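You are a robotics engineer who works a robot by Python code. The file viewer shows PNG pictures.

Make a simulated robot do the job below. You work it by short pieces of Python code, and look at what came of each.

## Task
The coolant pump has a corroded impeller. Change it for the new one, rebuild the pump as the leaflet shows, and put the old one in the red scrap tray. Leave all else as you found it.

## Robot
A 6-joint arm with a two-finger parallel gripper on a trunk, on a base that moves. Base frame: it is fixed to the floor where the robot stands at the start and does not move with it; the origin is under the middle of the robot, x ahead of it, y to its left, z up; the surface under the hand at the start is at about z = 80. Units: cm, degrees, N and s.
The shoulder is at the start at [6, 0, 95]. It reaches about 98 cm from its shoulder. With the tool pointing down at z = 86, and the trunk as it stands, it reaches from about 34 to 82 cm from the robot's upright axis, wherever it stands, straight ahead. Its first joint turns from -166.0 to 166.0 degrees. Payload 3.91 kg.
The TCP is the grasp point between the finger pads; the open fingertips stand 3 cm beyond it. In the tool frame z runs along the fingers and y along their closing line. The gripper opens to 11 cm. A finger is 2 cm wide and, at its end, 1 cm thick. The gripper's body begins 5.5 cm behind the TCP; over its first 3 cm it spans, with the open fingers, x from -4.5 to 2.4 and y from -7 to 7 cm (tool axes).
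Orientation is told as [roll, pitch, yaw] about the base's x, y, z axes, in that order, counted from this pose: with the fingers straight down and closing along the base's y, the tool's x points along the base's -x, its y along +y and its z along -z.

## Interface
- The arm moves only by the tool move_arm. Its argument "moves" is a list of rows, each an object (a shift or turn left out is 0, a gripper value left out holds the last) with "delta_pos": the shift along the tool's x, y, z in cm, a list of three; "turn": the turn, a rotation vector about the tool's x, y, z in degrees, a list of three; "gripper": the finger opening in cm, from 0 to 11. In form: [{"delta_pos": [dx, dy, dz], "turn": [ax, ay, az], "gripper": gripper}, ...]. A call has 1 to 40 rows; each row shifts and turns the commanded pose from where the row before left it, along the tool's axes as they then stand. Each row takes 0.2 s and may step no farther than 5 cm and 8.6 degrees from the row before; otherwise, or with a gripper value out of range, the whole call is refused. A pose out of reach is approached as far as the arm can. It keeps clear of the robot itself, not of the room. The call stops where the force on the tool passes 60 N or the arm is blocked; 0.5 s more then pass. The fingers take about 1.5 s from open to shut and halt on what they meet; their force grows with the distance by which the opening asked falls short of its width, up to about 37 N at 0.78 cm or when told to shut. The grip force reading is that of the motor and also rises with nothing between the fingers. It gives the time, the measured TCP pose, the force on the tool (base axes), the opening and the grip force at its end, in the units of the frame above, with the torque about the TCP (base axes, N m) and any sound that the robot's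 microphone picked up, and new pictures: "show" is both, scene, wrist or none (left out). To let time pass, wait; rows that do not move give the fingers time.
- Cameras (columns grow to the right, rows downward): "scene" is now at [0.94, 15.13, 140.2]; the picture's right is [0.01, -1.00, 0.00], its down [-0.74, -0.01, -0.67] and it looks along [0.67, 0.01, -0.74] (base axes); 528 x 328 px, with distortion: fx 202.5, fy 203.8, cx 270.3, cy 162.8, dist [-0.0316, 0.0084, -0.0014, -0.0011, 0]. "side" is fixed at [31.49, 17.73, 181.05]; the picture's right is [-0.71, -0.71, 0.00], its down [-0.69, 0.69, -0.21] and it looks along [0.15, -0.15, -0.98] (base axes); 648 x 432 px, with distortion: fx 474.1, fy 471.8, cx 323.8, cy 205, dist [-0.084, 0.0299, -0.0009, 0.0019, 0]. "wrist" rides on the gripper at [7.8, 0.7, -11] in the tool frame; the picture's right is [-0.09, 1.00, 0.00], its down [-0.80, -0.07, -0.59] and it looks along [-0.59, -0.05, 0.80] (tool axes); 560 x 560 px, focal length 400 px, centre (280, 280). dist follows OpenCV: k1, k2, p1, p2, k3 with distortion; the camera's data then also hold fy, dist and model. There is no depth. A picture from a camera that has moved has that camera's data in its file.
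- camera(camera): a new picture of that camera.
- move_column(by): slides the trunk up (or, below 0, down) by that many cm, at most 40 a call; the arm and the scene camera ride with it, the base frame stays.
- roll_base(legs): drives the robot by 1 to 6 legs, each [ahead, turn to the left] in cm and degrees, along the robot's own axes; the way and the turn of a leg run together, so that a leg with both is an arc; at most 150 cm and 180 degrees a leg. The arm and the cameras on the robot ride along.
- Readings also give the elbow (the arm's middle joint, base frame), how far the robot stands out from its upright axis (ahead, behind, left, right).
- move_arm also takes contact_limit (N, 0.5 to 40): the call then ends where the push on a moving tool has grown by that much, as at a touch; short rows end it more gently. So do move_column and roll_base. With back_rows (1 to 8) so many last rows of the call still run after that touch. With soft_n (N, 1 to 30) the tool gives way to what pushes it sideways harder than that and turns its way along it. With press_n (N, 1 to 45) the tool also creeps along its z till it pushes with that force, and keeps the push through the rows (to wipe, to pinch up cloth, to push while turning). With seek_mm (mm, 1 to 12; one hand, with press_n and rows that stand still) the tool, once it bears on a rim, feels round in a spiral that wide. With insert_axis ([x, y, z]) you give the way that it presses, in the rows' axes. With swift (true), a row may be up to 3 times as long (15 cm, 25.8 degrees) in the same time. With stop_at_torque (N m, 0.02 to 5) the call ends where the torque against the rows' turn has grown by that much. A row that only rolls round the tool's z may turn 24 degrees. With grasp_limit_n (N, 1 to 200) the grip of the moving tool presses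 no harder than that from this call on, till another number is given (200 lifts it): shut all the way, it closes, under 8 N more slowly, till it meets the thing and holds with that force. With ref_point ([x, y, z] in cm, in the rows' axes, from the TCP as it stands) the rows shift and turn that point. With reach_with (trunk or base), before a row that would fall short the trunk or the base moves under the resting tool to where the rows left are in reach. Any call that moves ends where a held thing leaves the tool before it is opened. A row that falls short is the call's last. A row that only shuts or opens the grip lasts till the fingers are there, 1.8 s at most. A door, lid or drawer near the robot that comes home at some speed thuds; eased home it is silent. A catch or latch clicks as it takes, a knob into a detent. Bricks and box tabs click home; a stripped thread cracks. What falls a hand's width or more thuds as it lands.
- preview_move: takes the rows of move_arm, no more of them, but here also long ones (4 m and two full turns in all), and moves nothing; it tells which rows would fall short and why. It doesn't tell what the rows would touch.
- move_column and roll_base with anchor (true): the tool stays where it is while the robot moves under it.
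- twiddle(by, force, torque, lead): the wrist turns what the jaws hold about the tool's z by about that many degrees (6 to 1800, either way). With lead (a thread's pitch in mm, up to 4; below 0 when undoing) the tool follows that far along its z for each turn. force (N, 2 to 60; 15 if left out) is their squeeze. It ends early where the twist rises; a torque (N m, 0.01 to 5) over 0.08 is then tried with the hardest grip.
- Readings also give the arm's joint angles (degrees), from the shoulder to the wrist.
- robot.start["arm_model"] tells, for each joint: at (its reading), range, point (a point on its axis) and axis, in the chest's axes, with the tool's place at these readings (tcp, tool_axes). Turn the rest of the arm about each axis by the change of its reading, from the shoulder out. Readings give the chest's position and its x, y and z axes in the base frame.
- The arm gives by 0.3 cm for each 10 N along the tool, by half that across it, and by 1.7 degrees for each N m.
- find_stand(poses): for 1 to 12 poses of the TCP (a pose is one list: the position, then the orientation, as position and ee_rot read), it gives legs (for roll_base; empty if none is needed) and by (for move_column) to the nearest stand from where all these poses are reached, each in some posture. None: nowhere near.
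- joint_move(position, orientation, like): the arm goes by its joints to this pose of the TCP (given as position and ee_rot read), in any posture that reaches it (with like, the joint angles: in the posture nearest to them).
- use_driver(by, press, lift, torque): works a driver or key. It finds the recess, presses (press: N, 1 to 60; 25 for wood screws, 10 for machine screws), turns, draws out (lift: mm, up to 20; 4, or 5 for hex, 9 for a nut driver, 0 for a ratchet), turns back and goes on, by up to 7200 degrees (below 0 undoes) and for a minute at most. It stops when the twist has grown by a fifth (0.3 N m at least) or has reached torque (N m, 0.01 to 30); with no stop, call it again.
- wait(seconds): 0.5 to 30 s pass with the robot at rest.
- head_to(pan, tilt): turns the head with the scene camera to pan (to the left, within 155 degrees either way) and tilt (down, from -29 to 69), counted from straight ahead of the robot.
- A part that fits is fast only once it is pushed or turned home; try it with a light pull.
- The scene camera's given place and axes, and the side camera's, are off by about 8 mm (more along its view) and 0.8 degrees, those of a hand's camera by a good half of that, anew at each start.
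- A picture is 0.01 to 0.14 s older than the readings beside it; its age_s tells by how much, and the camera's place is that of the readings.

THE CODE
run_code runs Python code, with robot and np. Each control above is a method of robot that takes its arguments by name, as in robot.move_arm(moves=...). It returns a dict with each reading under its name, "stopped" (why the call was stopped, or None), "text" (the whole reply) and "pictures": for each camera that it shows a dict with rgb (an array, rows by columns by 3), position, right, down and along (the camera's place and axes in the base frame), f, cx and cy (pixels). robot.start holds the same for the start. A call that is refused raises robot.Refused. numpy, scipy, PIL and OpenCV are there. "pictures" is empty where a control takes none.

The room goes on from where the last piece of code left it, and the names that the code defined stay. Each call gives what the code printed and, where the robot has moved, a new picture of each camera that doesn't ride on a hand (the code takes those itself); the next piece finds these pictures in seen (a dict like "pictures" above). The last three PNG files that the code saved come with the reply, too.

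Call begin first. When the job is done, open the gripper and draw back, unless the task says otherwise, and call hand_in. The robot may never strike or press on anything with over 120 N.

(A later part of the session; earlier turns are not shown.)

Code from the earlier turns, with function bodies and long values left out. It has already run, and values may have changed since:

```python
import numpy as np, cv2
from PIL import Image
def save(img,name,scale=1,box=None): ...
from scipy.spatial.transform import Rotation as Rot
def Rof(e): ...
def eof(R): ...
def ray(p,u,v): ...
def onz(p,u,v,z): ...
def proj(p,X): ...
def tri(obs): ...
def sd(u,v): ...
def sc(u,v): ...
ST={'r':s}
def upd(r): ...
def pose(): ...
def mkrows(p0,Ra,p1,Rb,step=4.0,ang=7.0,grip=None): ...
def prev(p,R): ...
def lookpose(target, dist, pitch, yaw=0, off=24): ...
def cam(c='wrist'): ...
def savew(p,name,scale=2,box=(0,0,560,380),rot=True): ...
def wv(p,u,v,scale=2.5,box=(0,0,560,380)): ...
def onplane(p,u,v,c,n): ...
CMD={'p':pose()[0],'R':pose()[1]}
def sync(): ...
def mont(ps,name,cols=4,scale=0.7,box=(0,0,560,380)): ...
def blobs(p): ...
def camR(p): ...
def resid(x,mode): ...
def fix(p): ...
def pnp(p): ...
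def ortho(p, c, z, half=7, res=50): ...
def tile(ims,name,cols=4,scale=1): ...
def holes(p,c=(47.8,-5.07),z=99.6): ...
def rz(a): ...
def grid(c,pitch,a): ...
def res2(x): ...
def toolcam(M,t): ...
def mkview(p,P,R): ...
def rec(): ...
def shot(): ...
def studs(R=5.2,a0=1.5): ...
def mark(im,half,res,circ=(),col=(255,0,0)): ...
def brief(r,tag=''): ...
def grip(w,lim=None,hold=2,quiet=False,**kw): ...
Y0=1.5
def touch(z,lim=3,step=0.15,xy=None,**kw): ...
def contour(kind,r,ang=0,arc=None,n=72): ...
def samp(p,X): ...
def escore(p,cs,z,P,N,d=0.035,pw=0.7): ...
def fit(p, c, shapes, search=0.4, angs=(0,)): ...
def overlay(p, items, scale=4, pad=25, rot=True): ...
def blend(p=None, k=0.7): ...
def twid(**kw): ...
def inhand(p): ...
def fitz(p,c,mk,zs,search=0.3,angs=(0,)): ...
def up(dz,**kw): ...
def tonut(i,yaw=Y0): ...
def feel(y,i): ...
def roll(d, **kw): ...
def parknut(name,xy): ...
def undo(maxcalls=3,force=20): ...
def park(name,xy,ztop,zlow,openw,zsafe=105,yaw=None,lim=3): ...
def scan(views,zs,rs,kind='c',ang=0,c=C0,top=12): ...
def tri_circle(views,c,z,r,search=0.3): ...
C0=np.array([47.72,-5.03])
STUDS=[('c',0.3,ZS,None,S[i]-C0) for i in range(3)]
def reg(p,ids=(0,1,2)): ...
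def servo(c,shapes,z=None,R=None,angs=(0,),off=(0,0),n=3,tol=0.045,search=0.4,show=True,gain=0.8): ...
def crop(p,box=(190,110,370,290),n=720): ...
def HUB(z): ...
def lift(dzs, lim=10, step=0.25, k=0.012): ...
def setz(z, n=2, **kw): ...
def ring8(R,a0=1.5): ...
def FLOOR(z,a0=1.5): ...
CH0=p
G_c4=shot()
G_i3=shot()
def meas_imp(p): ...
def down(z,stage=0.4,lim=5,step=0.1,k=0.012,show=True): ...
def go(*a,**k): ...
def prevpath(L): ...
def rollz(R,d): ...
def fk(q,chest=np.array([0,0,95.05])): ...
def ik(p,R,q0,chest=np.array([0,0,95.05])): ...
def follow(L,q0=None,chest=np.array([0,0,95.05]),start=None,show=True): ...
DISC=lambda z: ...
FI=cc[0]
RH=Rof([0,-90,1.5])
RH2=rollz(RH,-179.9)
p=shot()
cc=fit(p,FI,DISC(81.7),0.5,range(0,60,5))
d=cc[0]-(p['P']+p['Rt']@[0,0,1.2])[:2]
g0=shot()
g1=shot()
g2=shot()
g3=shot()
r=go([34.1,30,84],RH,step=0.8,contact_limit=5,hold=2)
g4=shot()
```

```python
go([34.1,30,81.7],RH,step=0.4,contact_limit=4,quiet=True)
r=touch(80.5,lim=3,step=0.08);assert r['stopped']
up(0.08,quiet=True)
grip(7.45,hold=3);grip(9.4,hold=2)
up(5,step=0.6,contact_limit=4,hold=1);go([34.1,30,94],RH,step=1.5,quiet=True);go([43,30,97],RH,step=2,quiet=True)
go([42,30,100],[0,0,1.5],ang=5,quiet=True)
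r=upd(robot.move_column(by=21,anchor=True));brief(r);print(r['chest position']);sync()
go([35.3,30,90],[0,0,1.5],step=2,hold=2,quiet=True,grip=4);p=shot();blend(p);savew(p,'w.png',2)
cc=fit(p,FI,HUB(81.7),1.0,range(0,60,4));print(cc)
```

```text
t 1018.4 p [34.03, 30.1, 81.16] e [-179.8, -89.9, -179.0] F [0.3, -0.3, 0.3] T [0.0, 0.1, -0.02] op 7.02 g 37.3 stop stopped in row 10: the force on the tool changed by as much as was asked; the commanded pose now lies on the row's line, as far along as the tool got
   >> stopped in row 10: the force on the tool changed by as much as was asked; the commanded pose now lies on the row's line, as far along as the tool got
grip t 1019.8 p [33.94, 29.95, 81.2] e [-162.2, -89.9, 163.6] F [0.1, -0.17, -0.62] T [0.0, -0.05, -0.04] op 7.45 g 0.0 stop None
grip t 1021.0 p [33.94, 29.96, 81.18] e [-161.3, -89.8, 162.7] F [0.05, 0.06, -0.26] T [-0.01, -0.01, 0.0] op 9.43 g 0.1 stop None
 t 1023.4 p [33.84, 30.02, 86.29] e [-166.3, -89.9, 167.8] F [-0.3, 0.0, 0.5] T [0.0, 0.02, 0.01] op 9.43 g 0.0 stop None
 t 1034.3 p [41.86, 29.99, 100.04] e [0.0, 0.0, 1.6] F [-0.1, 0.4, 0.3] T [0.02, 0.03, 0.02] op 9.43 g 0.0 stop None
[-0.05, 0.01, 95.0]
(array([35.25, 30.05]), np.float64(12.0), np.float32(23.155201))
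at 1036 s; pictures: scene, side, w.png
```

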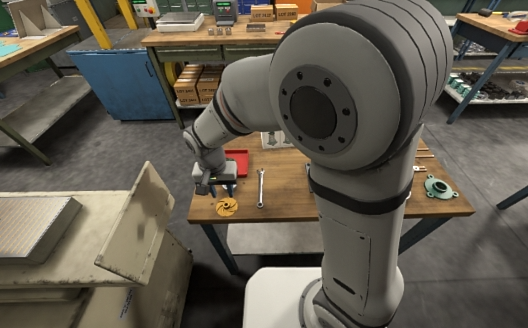

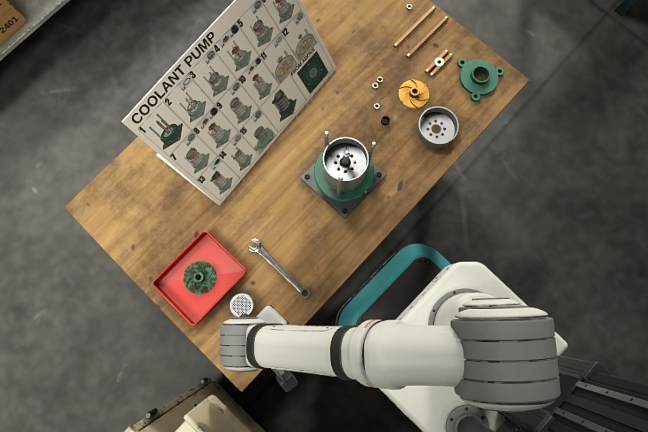

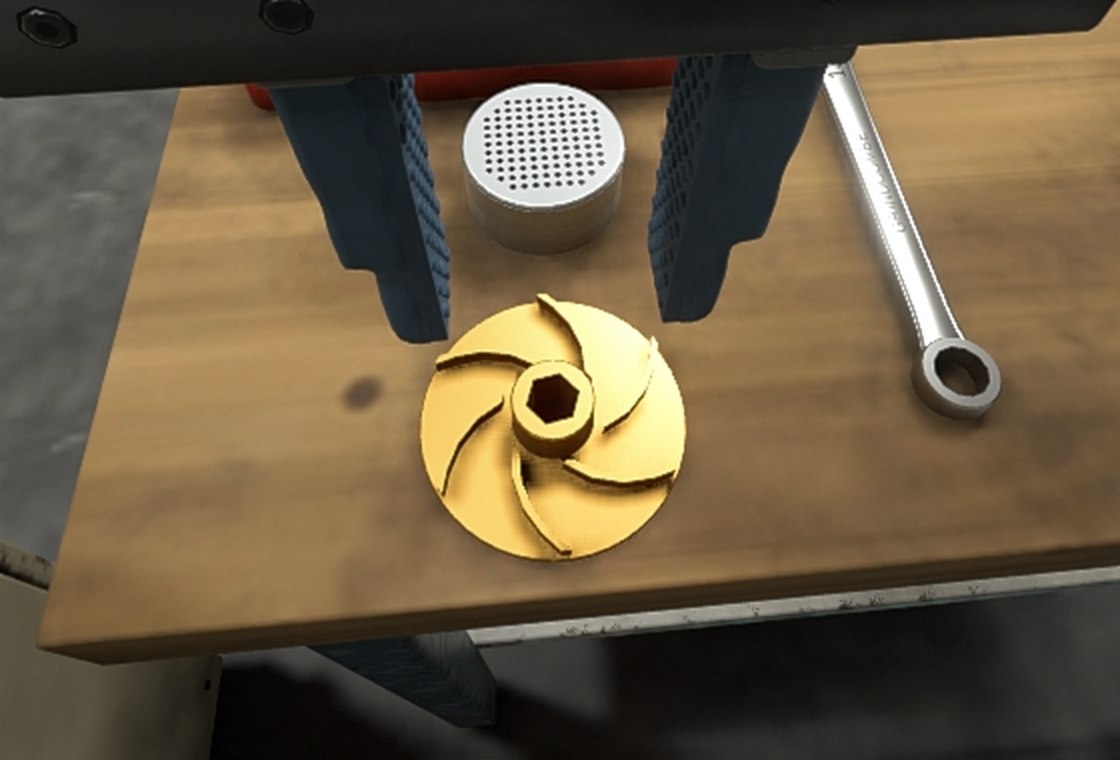

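```python
FI=cc[0]
go([*FI,86.5],[0,0,-18],hold=2,quiet=True,grip=3.2)
cc,a,p=servo(FI,HUB(81.7),None,[0,0,-18],angs=range(60,85,3))
go([*FI,84.6],step=0.5,contact_limit=4,quiet=True)
r=touch(83.0,lim=2.5,step=0.08);assert r['stopped']
up(0.08,quiet=True)
grip(0,200,hold=4);g0=shot()
up(0.7,step=0.2,hold=3);g1=shot()
for k in range(3):
    go(CMD['p']+[0,-3,0],quiet=True);go(CMD['p']+[0,3,0],quiet=True)
r=upd(robot.wait(seconds=8));brief(r);g2=shot()
for q in (g0,g1,g2): print(fitz(inhand(q),(0,0),lambda z:HUB(z)+[('c',3.57,z-1.45)],np.arange(-2.4,-1.7,0.1),0.25,range(81,100,3)))
tile([crop(q,(170,110,390,330),480) for q in (g0,g1,g2)],'m.png',3)
```

```text
servo 0 fit [35.14 30.09] 73.0 23.8 d [-0.16 -0.01] dz -0.03 [ -0.09  -0.01 -18.41]
 servo 1 fit [35.23 30.13] 73.0 23.7 d [-0.04  0.03] dz -0.07 [ -0.17  -0.01 -18.33]
 servo 2 fit [35.23 30.13] 73.0 23.5 d [-0.04  0.03] dz -0.07 [ -0.17  -0.01 -18.33]
 t 1042.5 p [34.91, 30.1, 83.72] e [-0.1, 0.0, -18.3] F [-0.1, 0.0, 1.0] T [-0.02, 0.0, -0.02] op 3.26 g 0.0 stop stopped in row 12: the force on the tool changed by as much as was asked; the commanded pose now lies on the row's line, as far along as the tool got
   >> stopped in row 12: the force on the tool changed by as much as was asked; the commanded pose now lies on the row's line, as far along as the tool got
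grip t 1044.3 p [34.96, 30.1, 83.8] e [-0.2, 0.0, -18.3] F [-0.26, 0.11, 0.2] T [0.01, 0.0, -0.03] op 2.1 g 36.9 stop None
 t 1045.8 p [35.19, 30.07, 84.49] e [-0.2, 0.0, -18.3] F [-0.14, 0.12, -0.99] T [-0.02, 0.03, 0.01] op 2.1 g 37.2 stop None
 t 1057.6 p [34.99, 30.01, 84.57] e [-0.1, 0.0, -18.3] F [0.16, 0.03, -1.2] T [-0.01, 0.02, -0.03] op 2.1 g 37.0 stop None
(array([ 0.18, -0.01]), np.float64(-2.4), np.float64(90.0), np.float32(23.731598))
(array([ 0.18, -0.01]), np.float64(-2.4), np.float64(90.0), np.float32(24.04191))
(array([-0.03, -0.03]), np.float64(-2.4), np.float64(92.0), np.float32(17.353764))
at 1058 s; pictures: scene, side, o.png, m.png
```

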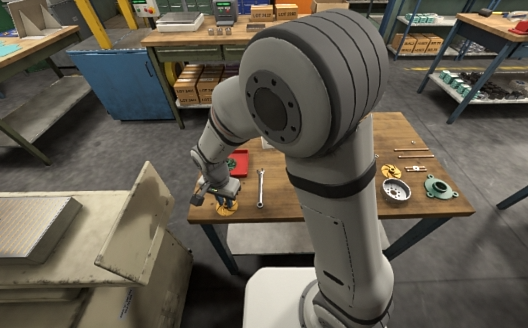

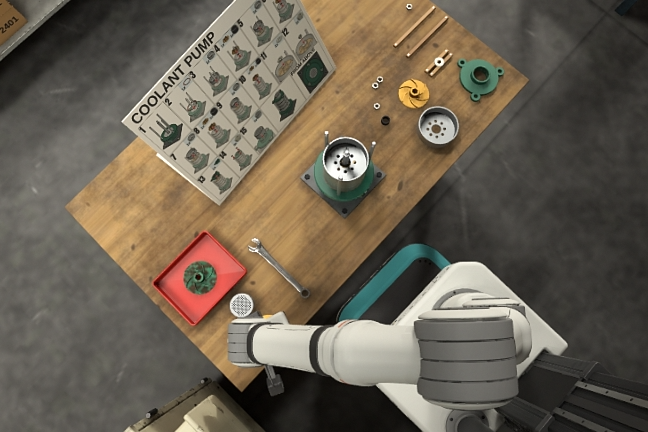

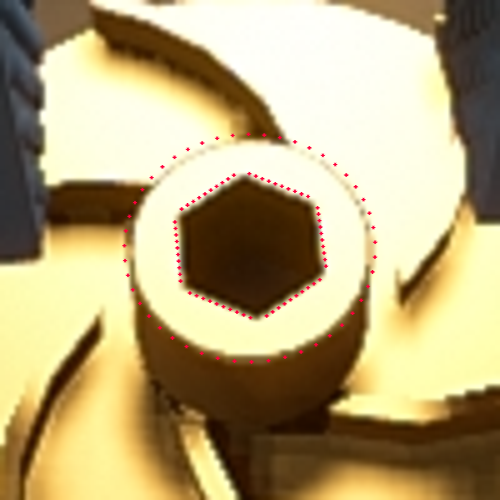

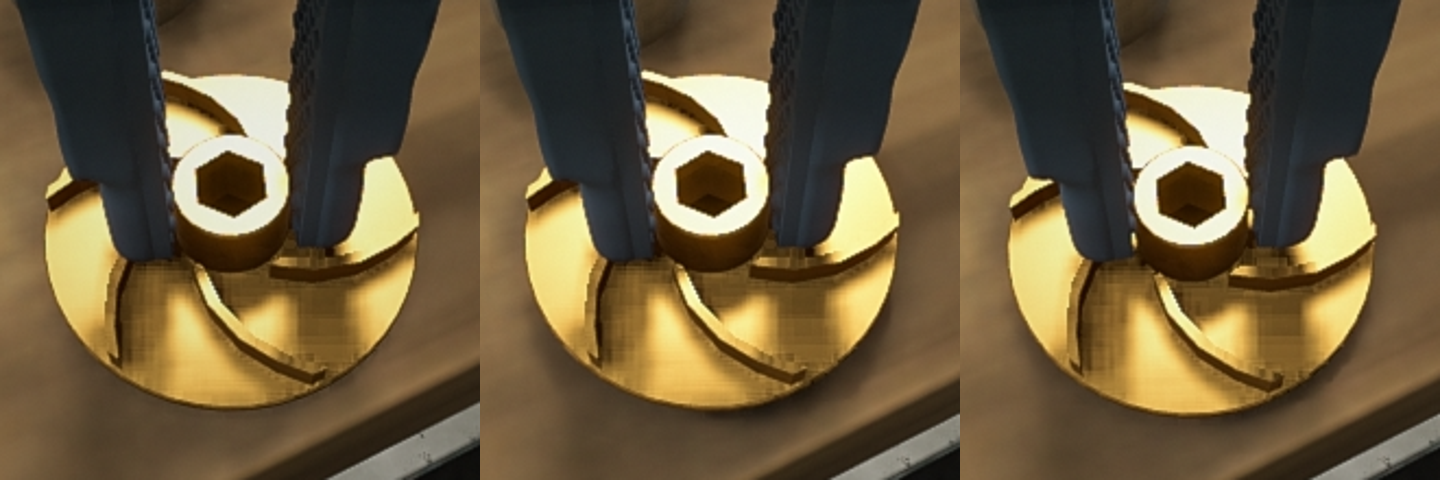

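```python
def hubpix(p):
    q=inhand(p);c,a,v=fit(q,(-0.1,0),[('h',0.6,-2.1),('c',1.06,-2.1)],0.45,range(84,97,3));return c,a,round(float(v),1)
print([hubpix(q) for q in (g0,g1,g2,shot())])
def regrip(force):
    r=touch(83.0,lim=2.5,step=0.08);assert r['stopped']
    grip(3.2,quiet=True);up(2.3,step=0.6,hold=2,quiet=True)
    global FI
    FI=fit(shot(),FI,HUB(81.7),0.8,range(60,85,3))[0]
    cc,a,p=servo(FI,HUB(81.7),None,None,angs=range(60,85,3),n=2)
    go([*FI,84.4],step=0.5,contact_limit=4,quiet=True)
    r=touch(83.0,lim=2.5,step=0.08);assert r['stopped']
    up(0.08,quiet=True);grip(0,force,hold=4)
    print('gripped',hubpix(shot()))
    up(0.9,step=0.2,hold=3);print('lifted',hubpix(shot()))
regrip(15)
for k in range(2):
    upd(robot.wait(seconds=6));print('rest',hubpix(shot()))
for k in range(3):
    go(CMD['p']+[0,-3,0],step=0.5,quiet=True);go(CMD['p']+[0,3,0],step=0.5,quiet=True);print('slow',hubpix(shot()))
for k in range(3):
    go(CMD['p']+[0,-3,0],quiet=True);go(CMD['p']+[0,3,0],quiet=True);print('fast',hubpix(shot()))
```

```text
[(array([-0.01,  0.01]), np.float64(90.0), 32.2), (array([-0.01,  0.01]), np.float64(90.0), 32.2), (array([-0.22,  0.01]), np.float64(90.0), 26.9), (array([-0.22,  0.01]), np.float64(90.0), 27.2)]
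 t 1059.2 p [35.06, 30.03, 84.38] e [-0.1, 0.0, -18.3] F [-0.2, 0.2, -1.2] T [0.01, -0.03, 0.01] op 2.1 g 37.4 stop stopped in row 6: the force on the tool changed by as much as was asked; the commanded pose now lies on the row's line, as far along as the tool got
   >> stopped in row 6: the force on the tool changed by as much as was asked; the commanded pose now lies on the row's line, as far along as the tool got
 servo 0 fit [35.18 29.99] 72.0 23.8 d [0.16 0.  ] dz -0.06 [ -0.04   0.01 -18.28]
 servo 1 fit [35.26 30.05] 70.0 24.1 d [ 0.02 -0.07] dz -0.1 [ -0.05   0.03 -18.27]
 t 1066.1 p [35.17, 30.08, 83.74] e [0.0, 0.0, -18.3] F [0.1, -0.8, 0.8] T [0.01, -0.01, 0.02] op 3.18 g 0.1 stop stopped in row 8: the force on the tool changed by as much as was asked; the commanded pose now lies on the row's line, as far along as the tool got
   >> stopped in row 8: the force on the tool changed by as much as was asked; the commanded pose now lies on the row's line, as far along as the tool got
grip t 1068.5 p [35.29, 29.93, 83.83] e [-0.1, 0.0, -18.3] F [-0.13, 0.14, 0.32] T [0.03, 0.01, 0.0] op 2.14 g 14.3 stop None
gripped (array([-0.16,  0.01]), np.float64(90.0), 33.3)
 t 1070.2 p [35.23, 30.03, 84.86] e [-0.1, 0.0, -18.3] F [0.1, -0.1, -1.11] T [-0.02, 0.0, -0.02] op 2.14 g 14.1 stop None
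lifted (array([-0.16,  0.01]), np.float64(90.0), 32.7)
rest (array([-0.16,  0.01]), np.float64(90.0), 32.8)
rest (array([-0.16,  0.01]), np.float64(90.0), 32.2)
slow (array([-0.16,  0.01]), np.float64(90.0), 32.6)
slow (array([-0.16,  0.01]), np.float64(90.0), 32.5)
slow (array([-0.16,  0.01]), np.float64(90.0), 32.7)
fast (array([-0.16,  0.01]), np.float64(89.0), 32.6)
fast (array([-0.16,  0.01]), np.float64(90.0), 32.3)
fast (array([-0.16,  0.01]), np.float64(90.0), 32.8)
at 1096 s; pictures: scene, side, o.png
```

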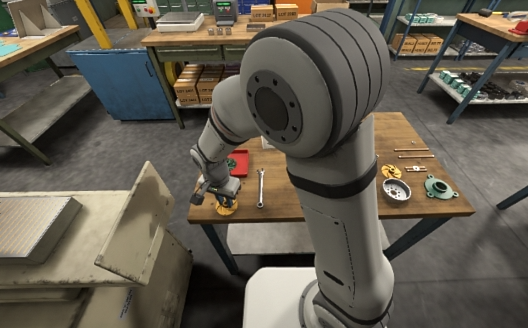

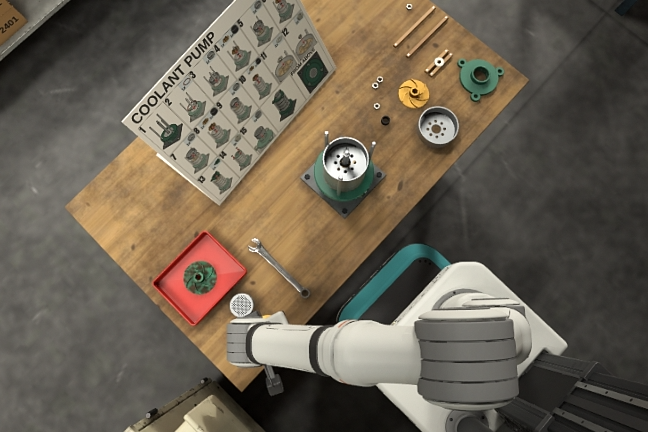

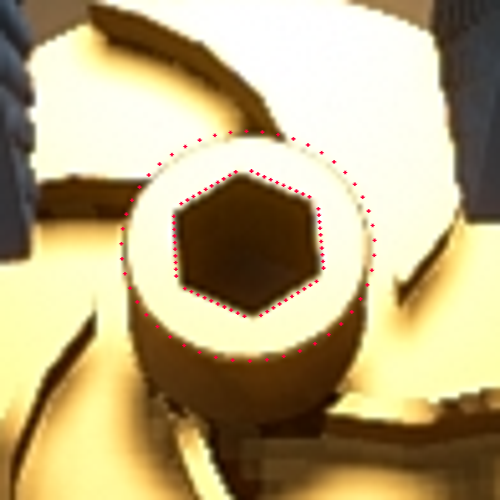

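```python
def held():
    r=ST['r'];assert r['opening']>0.8 and r['grip_force']>3,'lost'
go([38,24,88],step=1.5,quiet=True);go([47,10,89],[0,0,1.5],step=1.5,quiet=True,hold=1);print(hubpix(shot()))
go([47.7,8,103.2],step=1.5,quiet=True,hold=1);print(hubpix(shot()));held()
go([*C0,103.2],[0,0,2.0],step=1.5,quiet=True,hold=2);p=shot();print(hubpix(p));blend(p);held()
go([*C0,102.4],[0,0,2.0],hold=2,quiet=True)
cc,a,p=servo(C0,STUDS,None,[0,0,2.0],n=4,off=(0.14,0))
savew(p,'w.png',3,(130,60,430,330))
```

```text
(array([-0.16, -0.  ]), np.float64(90.0), 28.4)
(array([-0.16, -0.  ]), np.float64(90.0), 28.2)
(array([-0.16,  0.01]), np.float64(90.0), 30.1)
 servo 0 fit [47.76 -5.02] 0 26.5 d [0.17 0.08] dz -0.0 [-0.07 -0.28  1.92]
 servo 1 fit [47.73 -5.03] 0 26.6 d [-0.05 -0.02] dz 0.07 [-0.02 -0.23  1.91]
 servo 2 fit [47.74 -5.03] 0 26.8 d [-0.04 -0.01] dz 0.07 [-0.02 -0.23  1.9 ]
at 1107 s; pictures: scene, side, o.png, w.png
```

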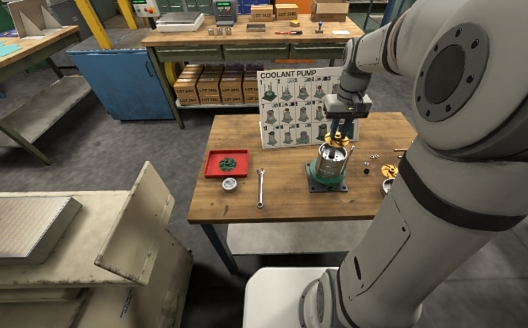

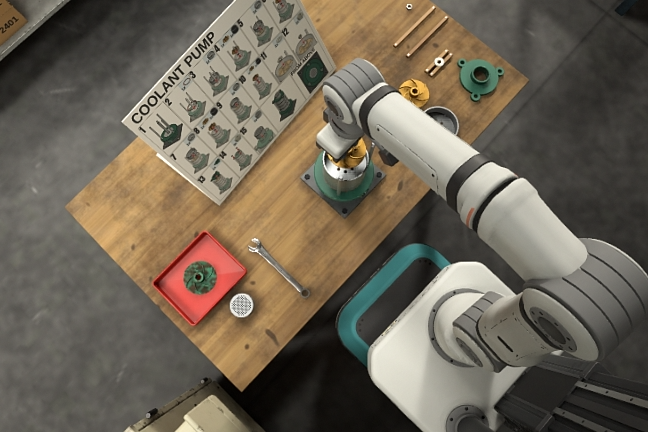

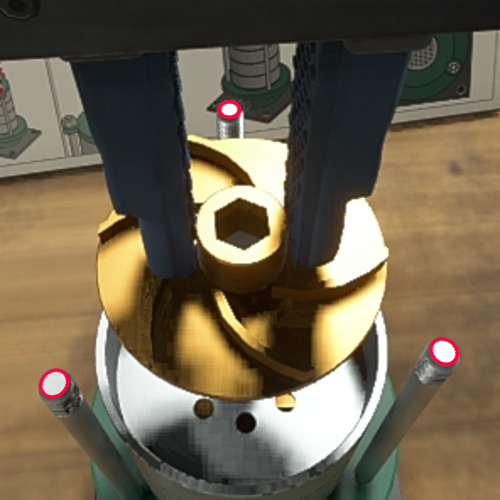

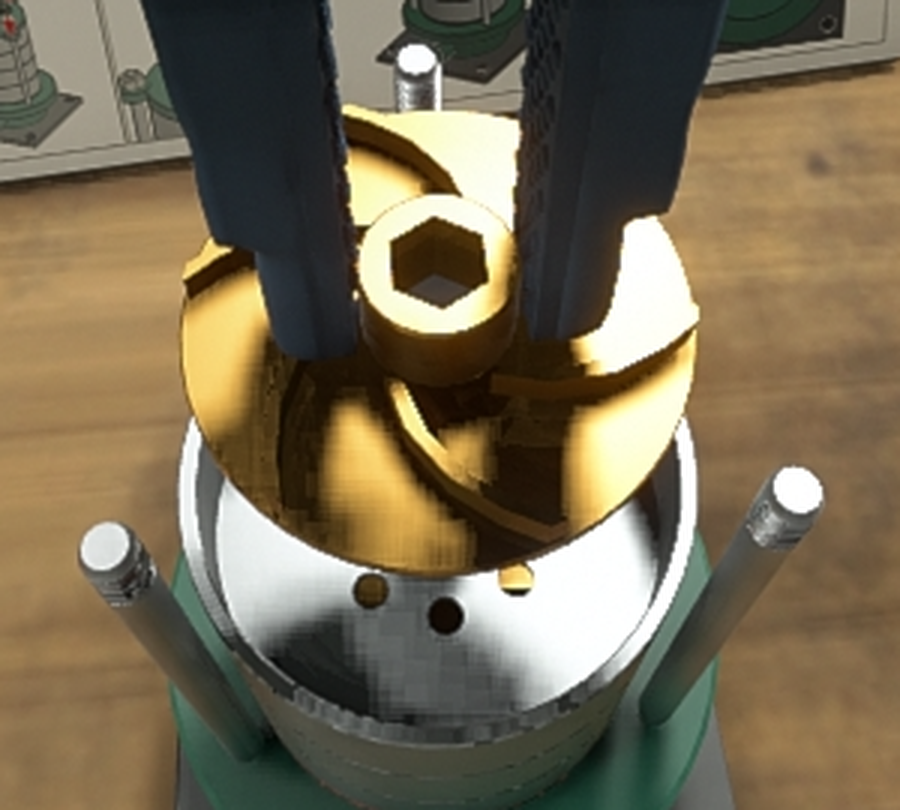

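```python
r=down(100.7,0.6,3,0.15)
p=shot();print(fit(p,C0,STUDS)[0]-(p['P']+p['Rt']@[0.14,0,3])[:2])
if not r['stopped']: r=down(99.5,0.3,4,0.08)
p=shot();print(hubpix(p));tile([crop(p,(200,130,360,290))],'m.png',1)
```

```text
z 101.84 [47.72, -4.94, 101.74] F [ 0.23  0.13 -1.37] T [0.0, 0.04, -0.03]
  z 101.24 [47.76, -4.99, 101.32] F [-0.23  0.08 -1.6 ] T [0.02, 0.0, 0.01]
  z 100.7 [47.95, -5.04, 100.81] F [ 0.42  0.26 -1.32] T [-0.04, -0.01, 0.01]
[-0.06 -0.03]
  z 100.4 [47.77, -4.87, 100.48] F [ 0.17 -0.32 -1.14] T [0.02, -0.02, 0.01]
  z 100.1 [47.77, -4.95, 100.28] F [-0.13  0.03 -1.09] T [0.01, 0.02, 0.0]
  z 99.8 [47.77, -5.04, 100.18] F [-1.23 -1.45  1.43] T [-0.06, 0.08, -0.05]
  z 99.5 [47.81, -5.1, 99.69] F [-2.71  0.25 -0.1 ] T [0.0, 0.11, -0.05]
(array([-0.16,  0.01]), np.float64(90.0), 29.5)
at 1119 s; pictures: scene, side, m.png
```

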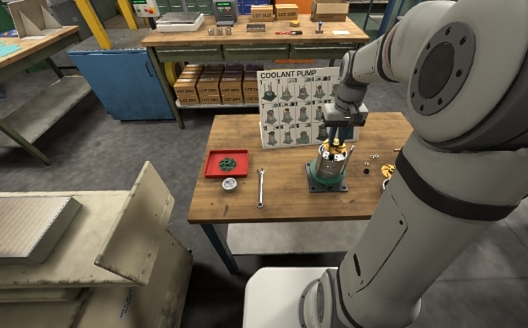

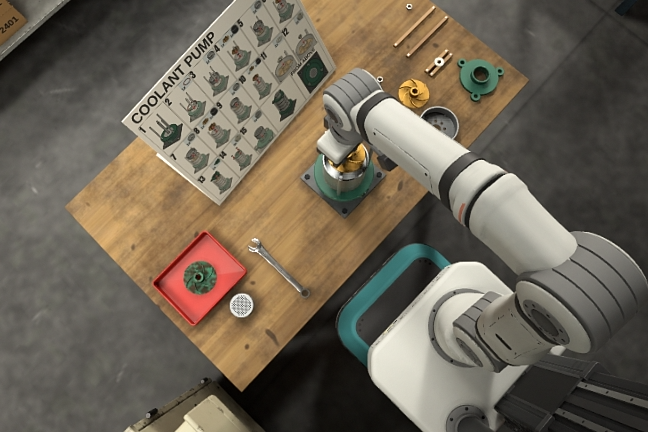

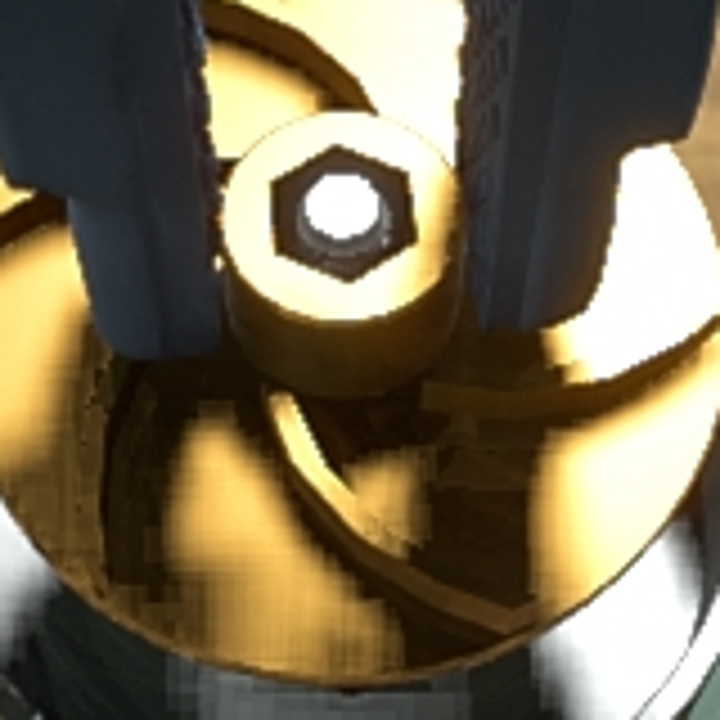

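```python
r=down(95.0,0.5,5,0.12)
p=shot();print(hubpix(p));tile([crop(p,(170,100,390,320)),crop(G_i3,(170,100,390,320))],'m.png',2)
```

```text
z 99.0 [47.81, -5.03, 99.07] F [-0.28 -0.09 -0.76] T [0.03, 0.02, 0.0]
  z 98.5 [47.75, -5.1, 98.75] F [-2.63  0.48 -0.41] T [-0.04, 0.07, 0.01]
  z 98.0 [47.72, -4.97, 98.26] F [-0.71 -0.01 -1.19] T [-0.01, 0.01, 0.0]
  z 97.5 [47.66, -5.05, 97.75] F [-0.5   0.03 -1.03] T [0.0, 0.0, 0.02]
  z 97.0 [47.75, -5.1, 97.08] F [-0.8  -0.82 -1.01] T [0.01, -0.03, -0.01]
  z 96.5 [47.7, -5.05, 96.63] F [-0.13 -0.48 -1.21] T [0.02, 0.04, 0.0]
  z 96.0 [47.7, -4.97, 96.19] F [-0.14  0.01 -1.31] T [0.0, -0.02, 0.0]
 t 1133.8 p [47.71, -4.96, 95.81] e [-0.3, -0.3, 1.9] F [-0.77, -2.14, 3.42] T [0.0, -0.03, -0.03] op 2.14 g 14.2 stop stopped in row 7: the force on the tool changed by as much as was asked; the commanded pose now lies on the row's line, as far along as the tool got
   >> stopped in row 7: the force on the tool changed by as much as was asked; the commanded pose now lies on the row's line, as far along as the tool got
(array([-0.19, -0.  ]), np.float64(89.0), 17.2)
at 1134 s; pictures: scene, side, m.png
```

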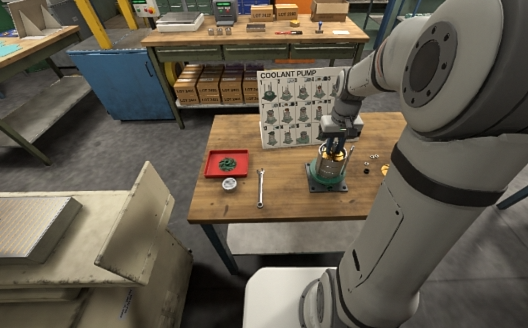

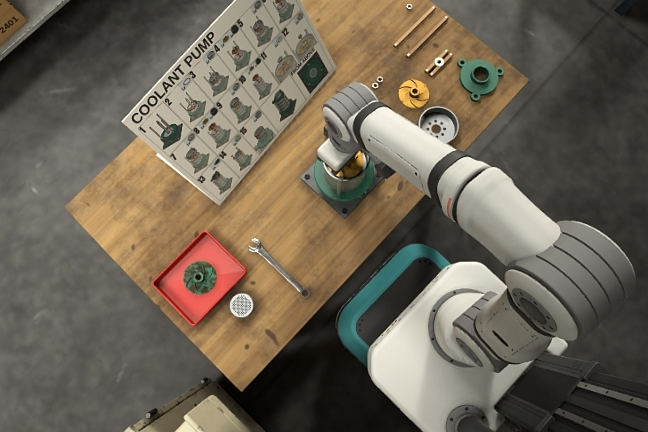

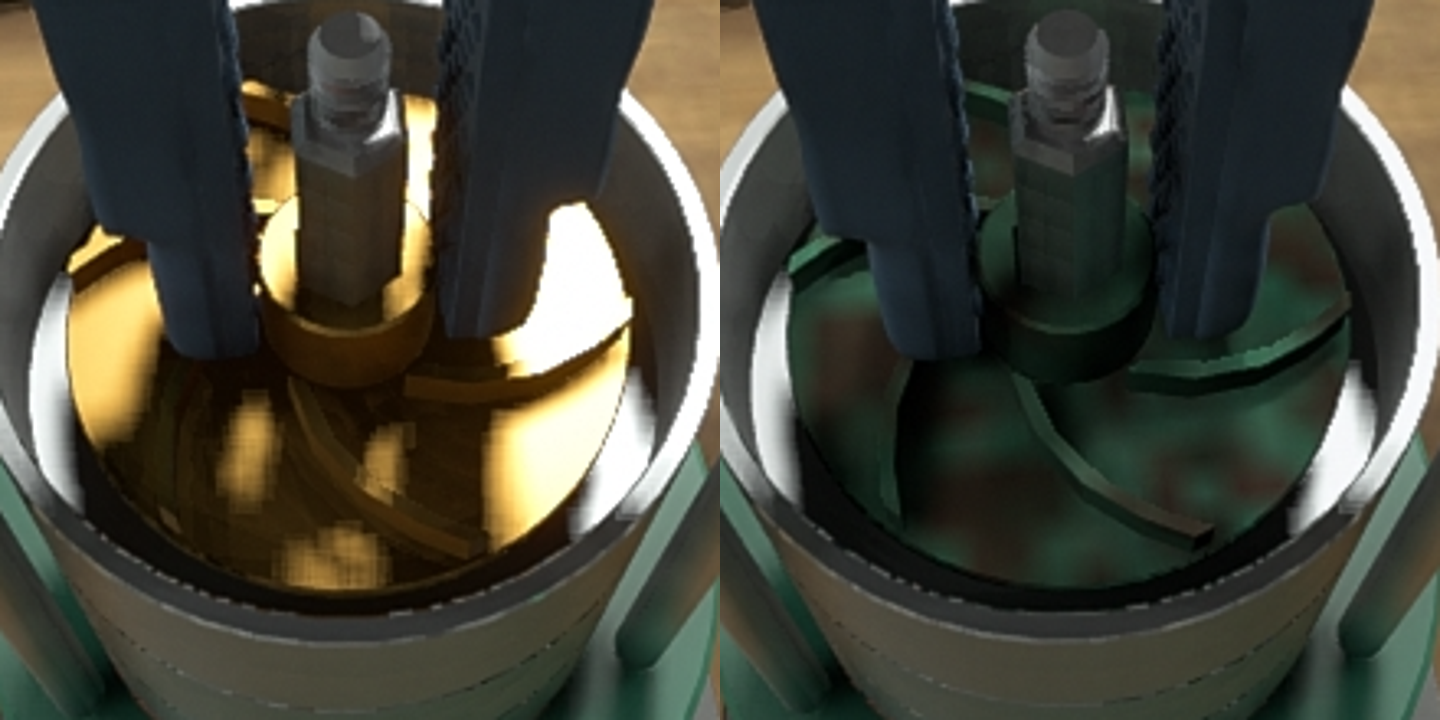

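```python
grip(3.2,quiet=True);up(7,step=0.7,contact_limit=5,hold=2,quiet=True);p=shot();blend(p)
q=reg(p)[0];scan([q],np.arange(93,94.2,0.05),np.array([1.06,1.1]));scan([q],np.arange(91.8,92.8,0.05),np.array([3.53,3.57]))
savew(p,'w0.png',3,(150,50,410,300))
go([*C0,104],[0,0,Y0],quiet=True,grip=10.4)
CH=np.array([40.55,-28.0])
go([*CH,104],quiet=True);go([*CH,88],step=2.5,hold=2,quiet=True);blend()
def FLOOR8(z,a0=1.5): return [('c',0.3,z,None,o) for o in ring8(1.9,a0)]
cc,a,p=servo(CH,FLOOR8(80.1),None,[0,0,Y0])
go([*CH,84.2],step=0.6,contact_limit=4,quiet=True);setz(83.5,step=0.2,contact_limit=3)
grip(0,25,hold=4)
def chpix(p):
    c,a,v=fit(inhand(p),(0,0),FLOOR8(-3.42,0)[1:],0.4);return c,round(float(v),1)
print(chpix(G_c4),chpix(shot()))
up(1,step=0.25,hold=3);print(chpix(shot()));upd(robot.wait(seconds=4));print(chpix(shot()))
```

```text
[(93.85, 1.06, 13.7), (93.7, 1.1, 12.5), (93.1, 1.1, 9.7)]
[(92.35, 3.57, 25.5)]
 servo 0 fit [ 40.69 -27.96] 0 28.6 d [0.07 0.01] dz -0.01 [-0.32  0.02  1.52]
 servo 1 fit [ 40.72 -28.02] 0 28.6 d [ 0.09 -0.05] dz 0.02 [-0.32 -0.03  1.52]
 servo 2 fit [ 40.72 -28.02] 0 28.4 d [ 0.09 -0.05] dz 0.02 [-0.32 -0.03  1.52]
setz t 1147.8 p [40.59, -27.91, 83.5] e [-0.3, 0.1, 1.5] F [0.29, 0.16, 0.0] T [0.01, -0.01, -0.02] op 10.38 g 0.0 stop None
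grip t 1149.7 p [40.63, -27.94, 83.5] e [0.1, 0.0, 1.5] F [-0.04, -0.04, 0.71] T [-0.11, -0.08, 0.0] op 8.97 g 21.5 stop None
(array([ 0.07, -0.  ]), 32.2) (array([-0.  , -0.01]), 29.4)
 t 1151.1 p [40.62, -28.03, 84.44] e [0.0, -0.1, 1.6] F [-0.18, 0.33, -3.07] T [-0.01, -0.01, -0.01] op 8.97 g 22.6 stop None
(array([-0.  , -0.01]), 30.8)
(array([-0.  , -0.01]), 30.8)
at 1155 s; pictures: scene, side, w0.png, o.png
```

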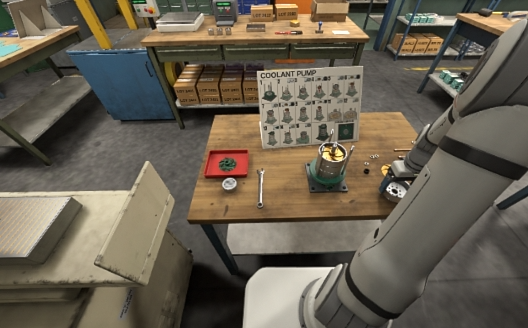

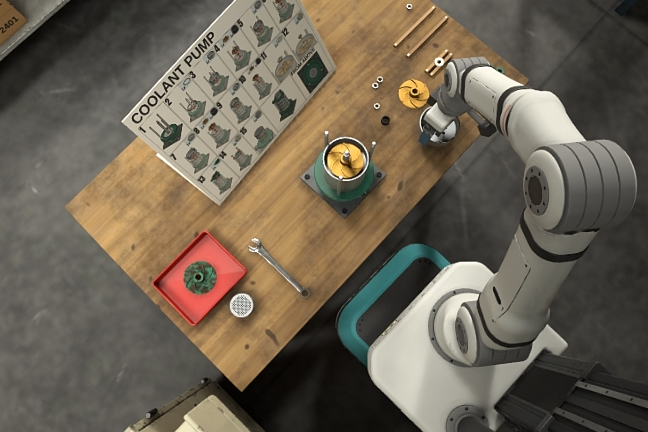

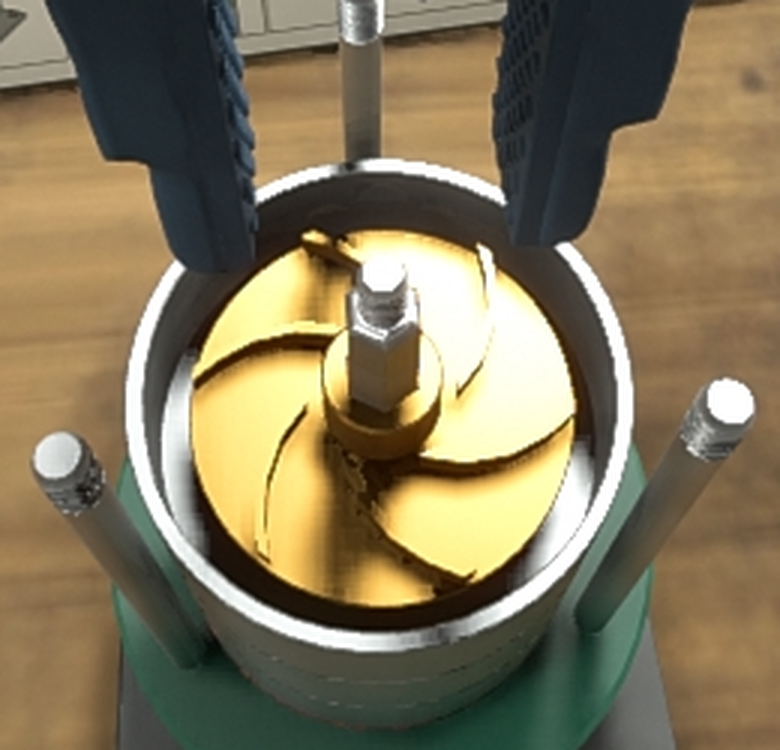

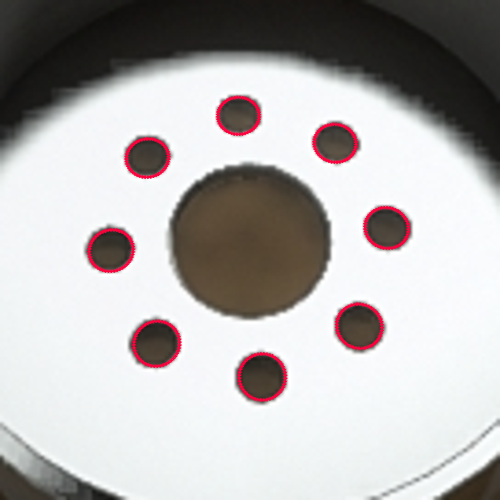

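```python
go([*CH,103.5],step=2,quiet=True);print(chpix(shot()));go([*C0,103.5],[0,0,Y0],step=2,quiet=True,hold=2);p=shot();print(chpix(p));blend(p)
go([*C0,102.9],[0,0,Y0],hold=2,quiet=True)
cc,a,p=servo(C0,STUDS[1:],None,[0,0,Y0],n=4)
r=down(97.7,1.0,3,0.2)
p=shot();print(chpix(p));tile([crop(p,(110,90,450,370)),crop(G_c4,(110,90,450,370))],'m.png',2)
for q in (p,G_c4):
    print('studs',fit(q,C0,STUDS[1:])[0]-q['P'][:2],'shaft',fit(q,C0,[('c',0.3,97.65)],0.25)[0]-q['P'][:2],q['P'])
```

```text
(array([ 0.02, -0.  ]), 20.8)
(array([ 0.02, -0.03]), 21.3)
 servo 0 fit [47.76 -5.03] 0 19.3 d [-0.09  0.16] dz -0.0 [ 0.04 -0.04  1.56]
 servo 1 fit [47.63 -5.05] 0 18.0 d [0.05 0.  ] dz -0.06 [ 0.03 -0.04  1.57]
 servo 2 fit [47.68 -5.05] 0 17.9 d [0.1  0.01] dz -0.06 [ 0.03 -0.04  1.57]
 servo 3 fit [47.71 -5.09] 0 20.0 d [-0.04  0.01] dz 0.1 [0.06 0.   1.55]
  z 101.89 [47.75, -5.06, 101.92] F [ 0.02 -0.48 -3.27] T [-0.01, -0.01, 0.04]
  z 100.89 [47.76, -4.87, 100.92] F [ 0.01  0.16 -2.78] T [0.01, 0.04, 0.0]
  z 99.89 [47.75, -5.0, 99.91] F [-0.02  0.16 -2.84] T [0.02, 0.01, -0.03]
  z 98.89 [47.83, -5.01, 98.88] F [ 0.22 -0.07 -2.66] T [0.02, 0.01, 0.02]
  z 97.89 [47.74, -4.94, 97.96] F [ 0.3   0.17 -3.5 ] T [0.02, 0.01, 0.0]
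  z 97.7 [47.71, -5.0, 97.77] F [-0.08  0.08 -2.82] T [0.03, 0.02, -0.03]
(array([-0., -0.]), 29.9)
studs [-0.16 -0.02] shaft [-0.19 -0.  ] [47.82 -4.99 97.75]
studs [0.05 0.  ] shaft [ 0.05 -0.01] [47.71 -4.94 97.26]
at 1174 s; pictures: scene, side, o.png, m.png
```

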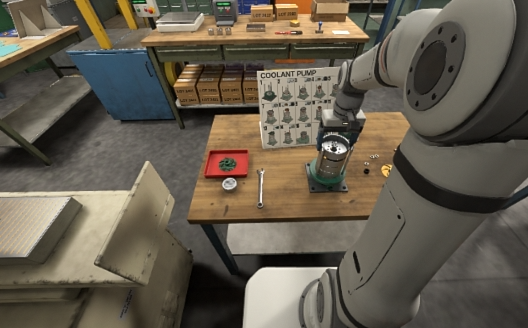

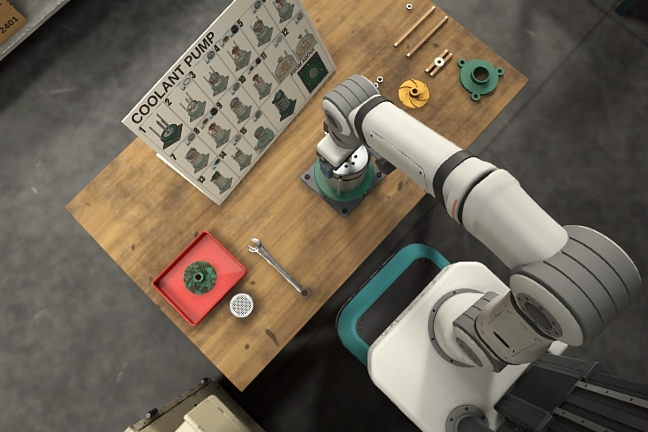

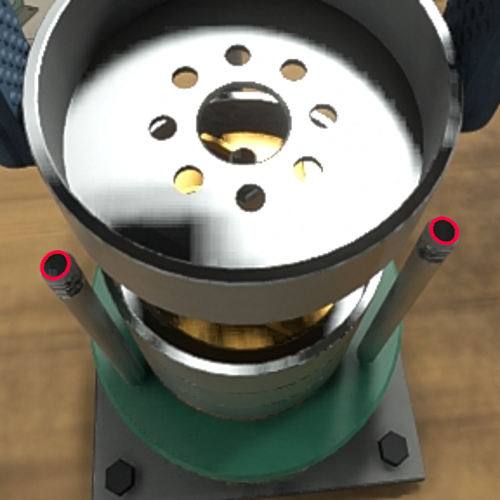

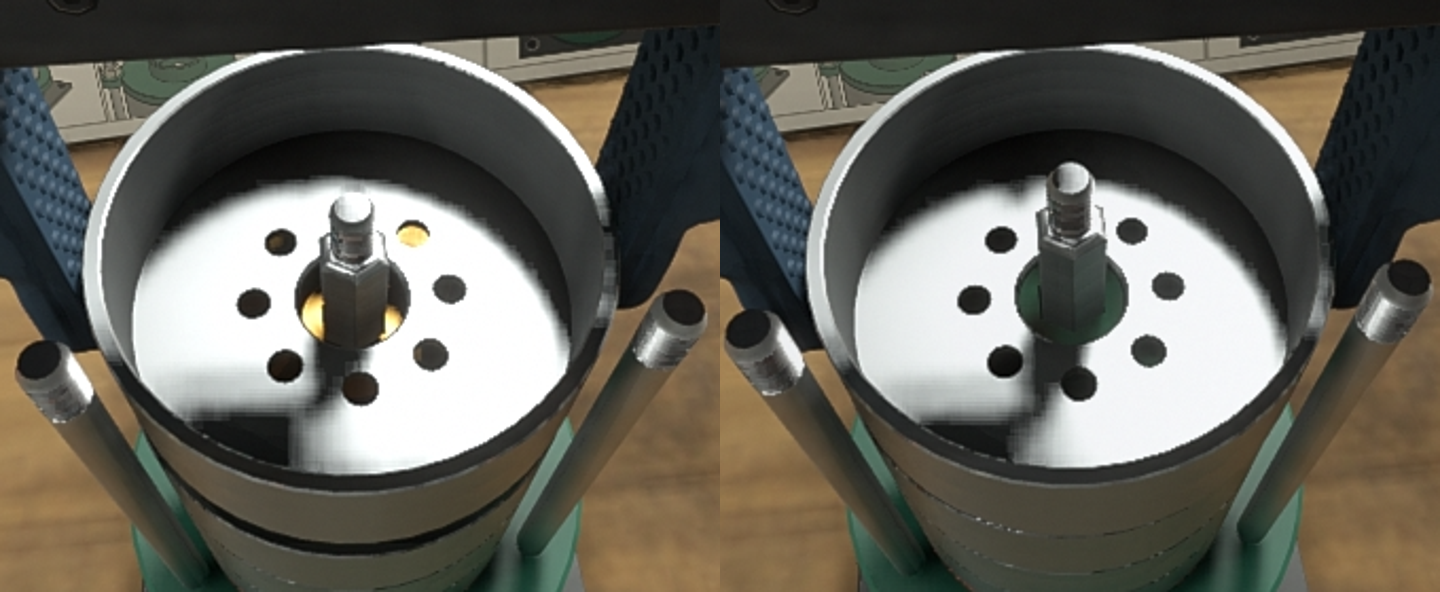

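```python
def choff(p):
    return (fit(p,C0,STUDS[1:])[0]+fit(p,C0,[('c',0.3,97.65)],0.3)[0])/2-p['P'][:2]-chpix(p)[0]+[0.02,0]
go(CMD['p']+[-0.15,-0.01,-0.2],hold=2,quiet=True)
for k in range(3):
    p=shot();d=choff(p);print(d,p['P'])
    if np.linalg.norm(d)<0.05:break
    go(CMD['p']+[*d,0],hold=2,quiet=True)
r=touch(96.9,lim=5,step=0.06,hold=2);p=shot();print(choff(p),p['P'])
tile([crop(p,(110,90,450,370)),crop(G_c4,(110,90,450,370))],'m.png',2)
```

```text
[0.06 0.  ] [47.57 -5.01 97.57]
[0.09 0.01] [47.61 -5.02 97.54]
[-0.07  0.01] [47.86 -4.98 97.54]
 t 1179.5 p [47.79, -5.05, 97.04] e [0.0, 0.0, 1.6] F [0.62, 0.02, 1.82] T [-0.01, -0.03, -0.02] op 8.97 g 22.1 stop stopped in row 12: the force on the tool changed by as much as was asked; the commanded pose now lies on the row's line, as far along as the tool got
   >> stopped in row 12: the force on the tool changed by as much as was asked; the commanded pose now lies on the row's line, as far along as the tool got
[-0.06  0.  ] [47.84 -5.04 97.04]
at 1179 s; pictures: scene, side, m.png
```

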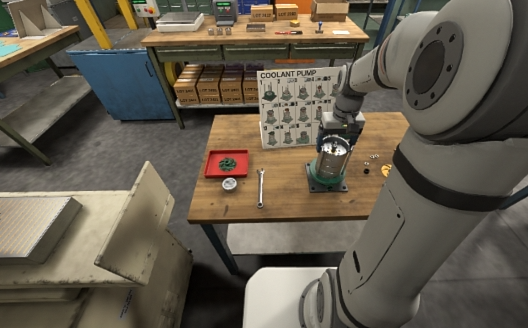

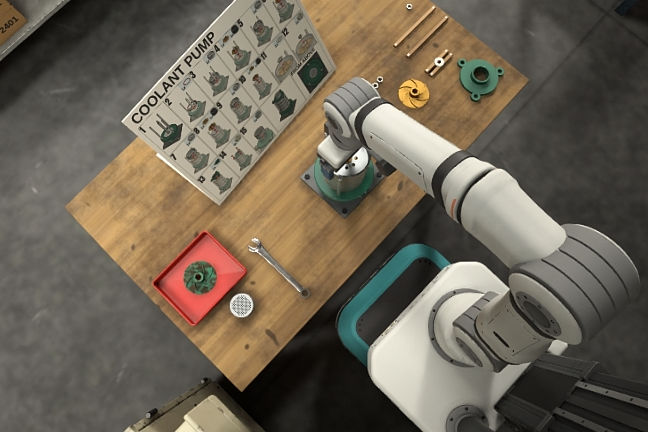

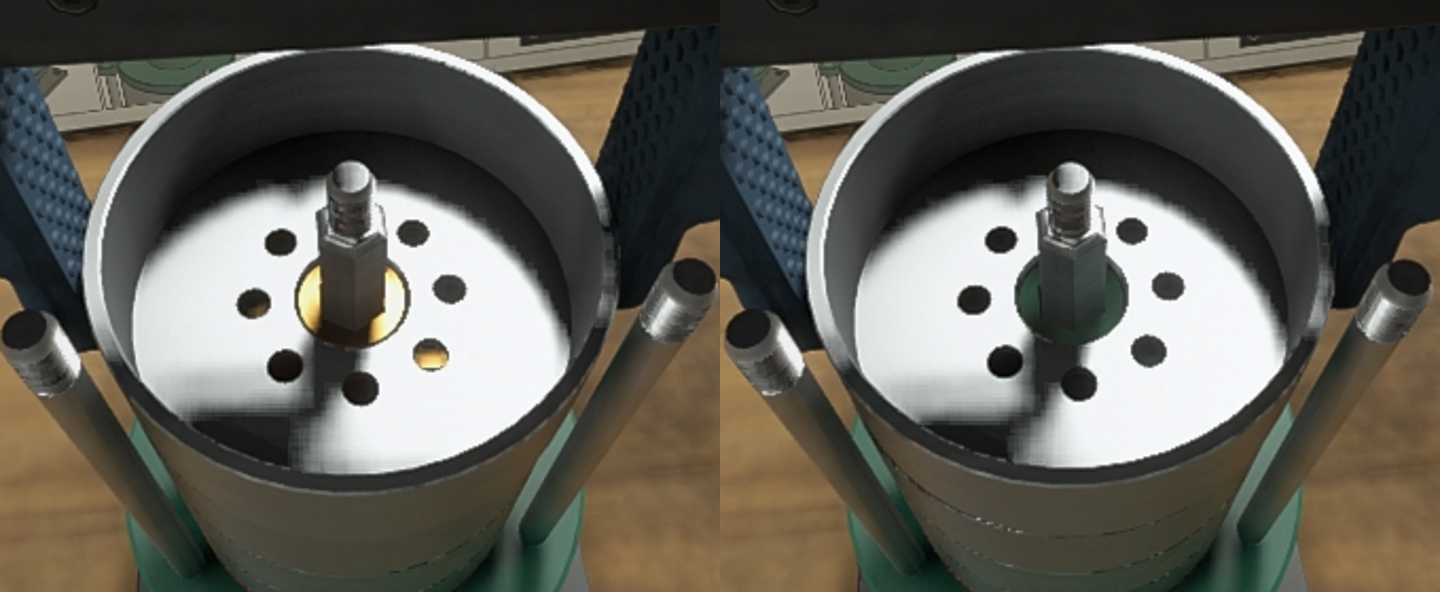

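```python
grip(10.2,quiet=True);up(5.5,step=0.7,contact_limit=5,hold=2,quiet=True);p=shot();blend(p)
for q in (p,CH0):
    q=reg(q)[0];print('chamber centre',fit(q,C0,FLOOR(93.87))[0]-C0,fit(q,C0,[('c',4.2,96.35)])[0]-C0)
savew(p,'w0.png',3,(150,50,410,300))
go([*C0,104],[0,0,Y0],quiet=True,grip=3.2)
SL=np.array([50.05,-21.2])
go([*SL,104],quiet=True);go([*SL,86.5],step=2.5,hold=2,quiet=True);blend()
SLV=lambda z:[('c',1.0,z,(-90,90)),('c',0.74,z),('c',1.0,z-1.15,(110,250))]
print(fitz(shot(),SL,SLV,[81.0],0.6))
cc,a,p=servo(SL,SLV(81.0),None,[0,0,Y0],search=0.5)
```

```text
chamber centre [-0.06 -0.01] [-0.1  -0.01]
chamber centre [0.   0.05] [-0.04  0.04]
(array([ 50.23, -21.29]), 81.0, 0, np.float32(17.025743))
 servo 0 fit [ 50.23 -21.29] 0 17.2 d [ 0.1  -0.07] dz -0.02 [-0.06  0.11  1.52]
 servo 1 fit [ 50.16 -21.3 ] 0 17.0 d [-0.03 -0.08] dz -0.06 [-0.07  0.15  1.52]
 servo 2 fit [ 50.27 -21.3 ] 0 16.5 d [-0.06  0.03] dz -0.02 [-0.1   0.04  1.55]
at 1189 s; pictures: scene, side, w0.png, o.png
```

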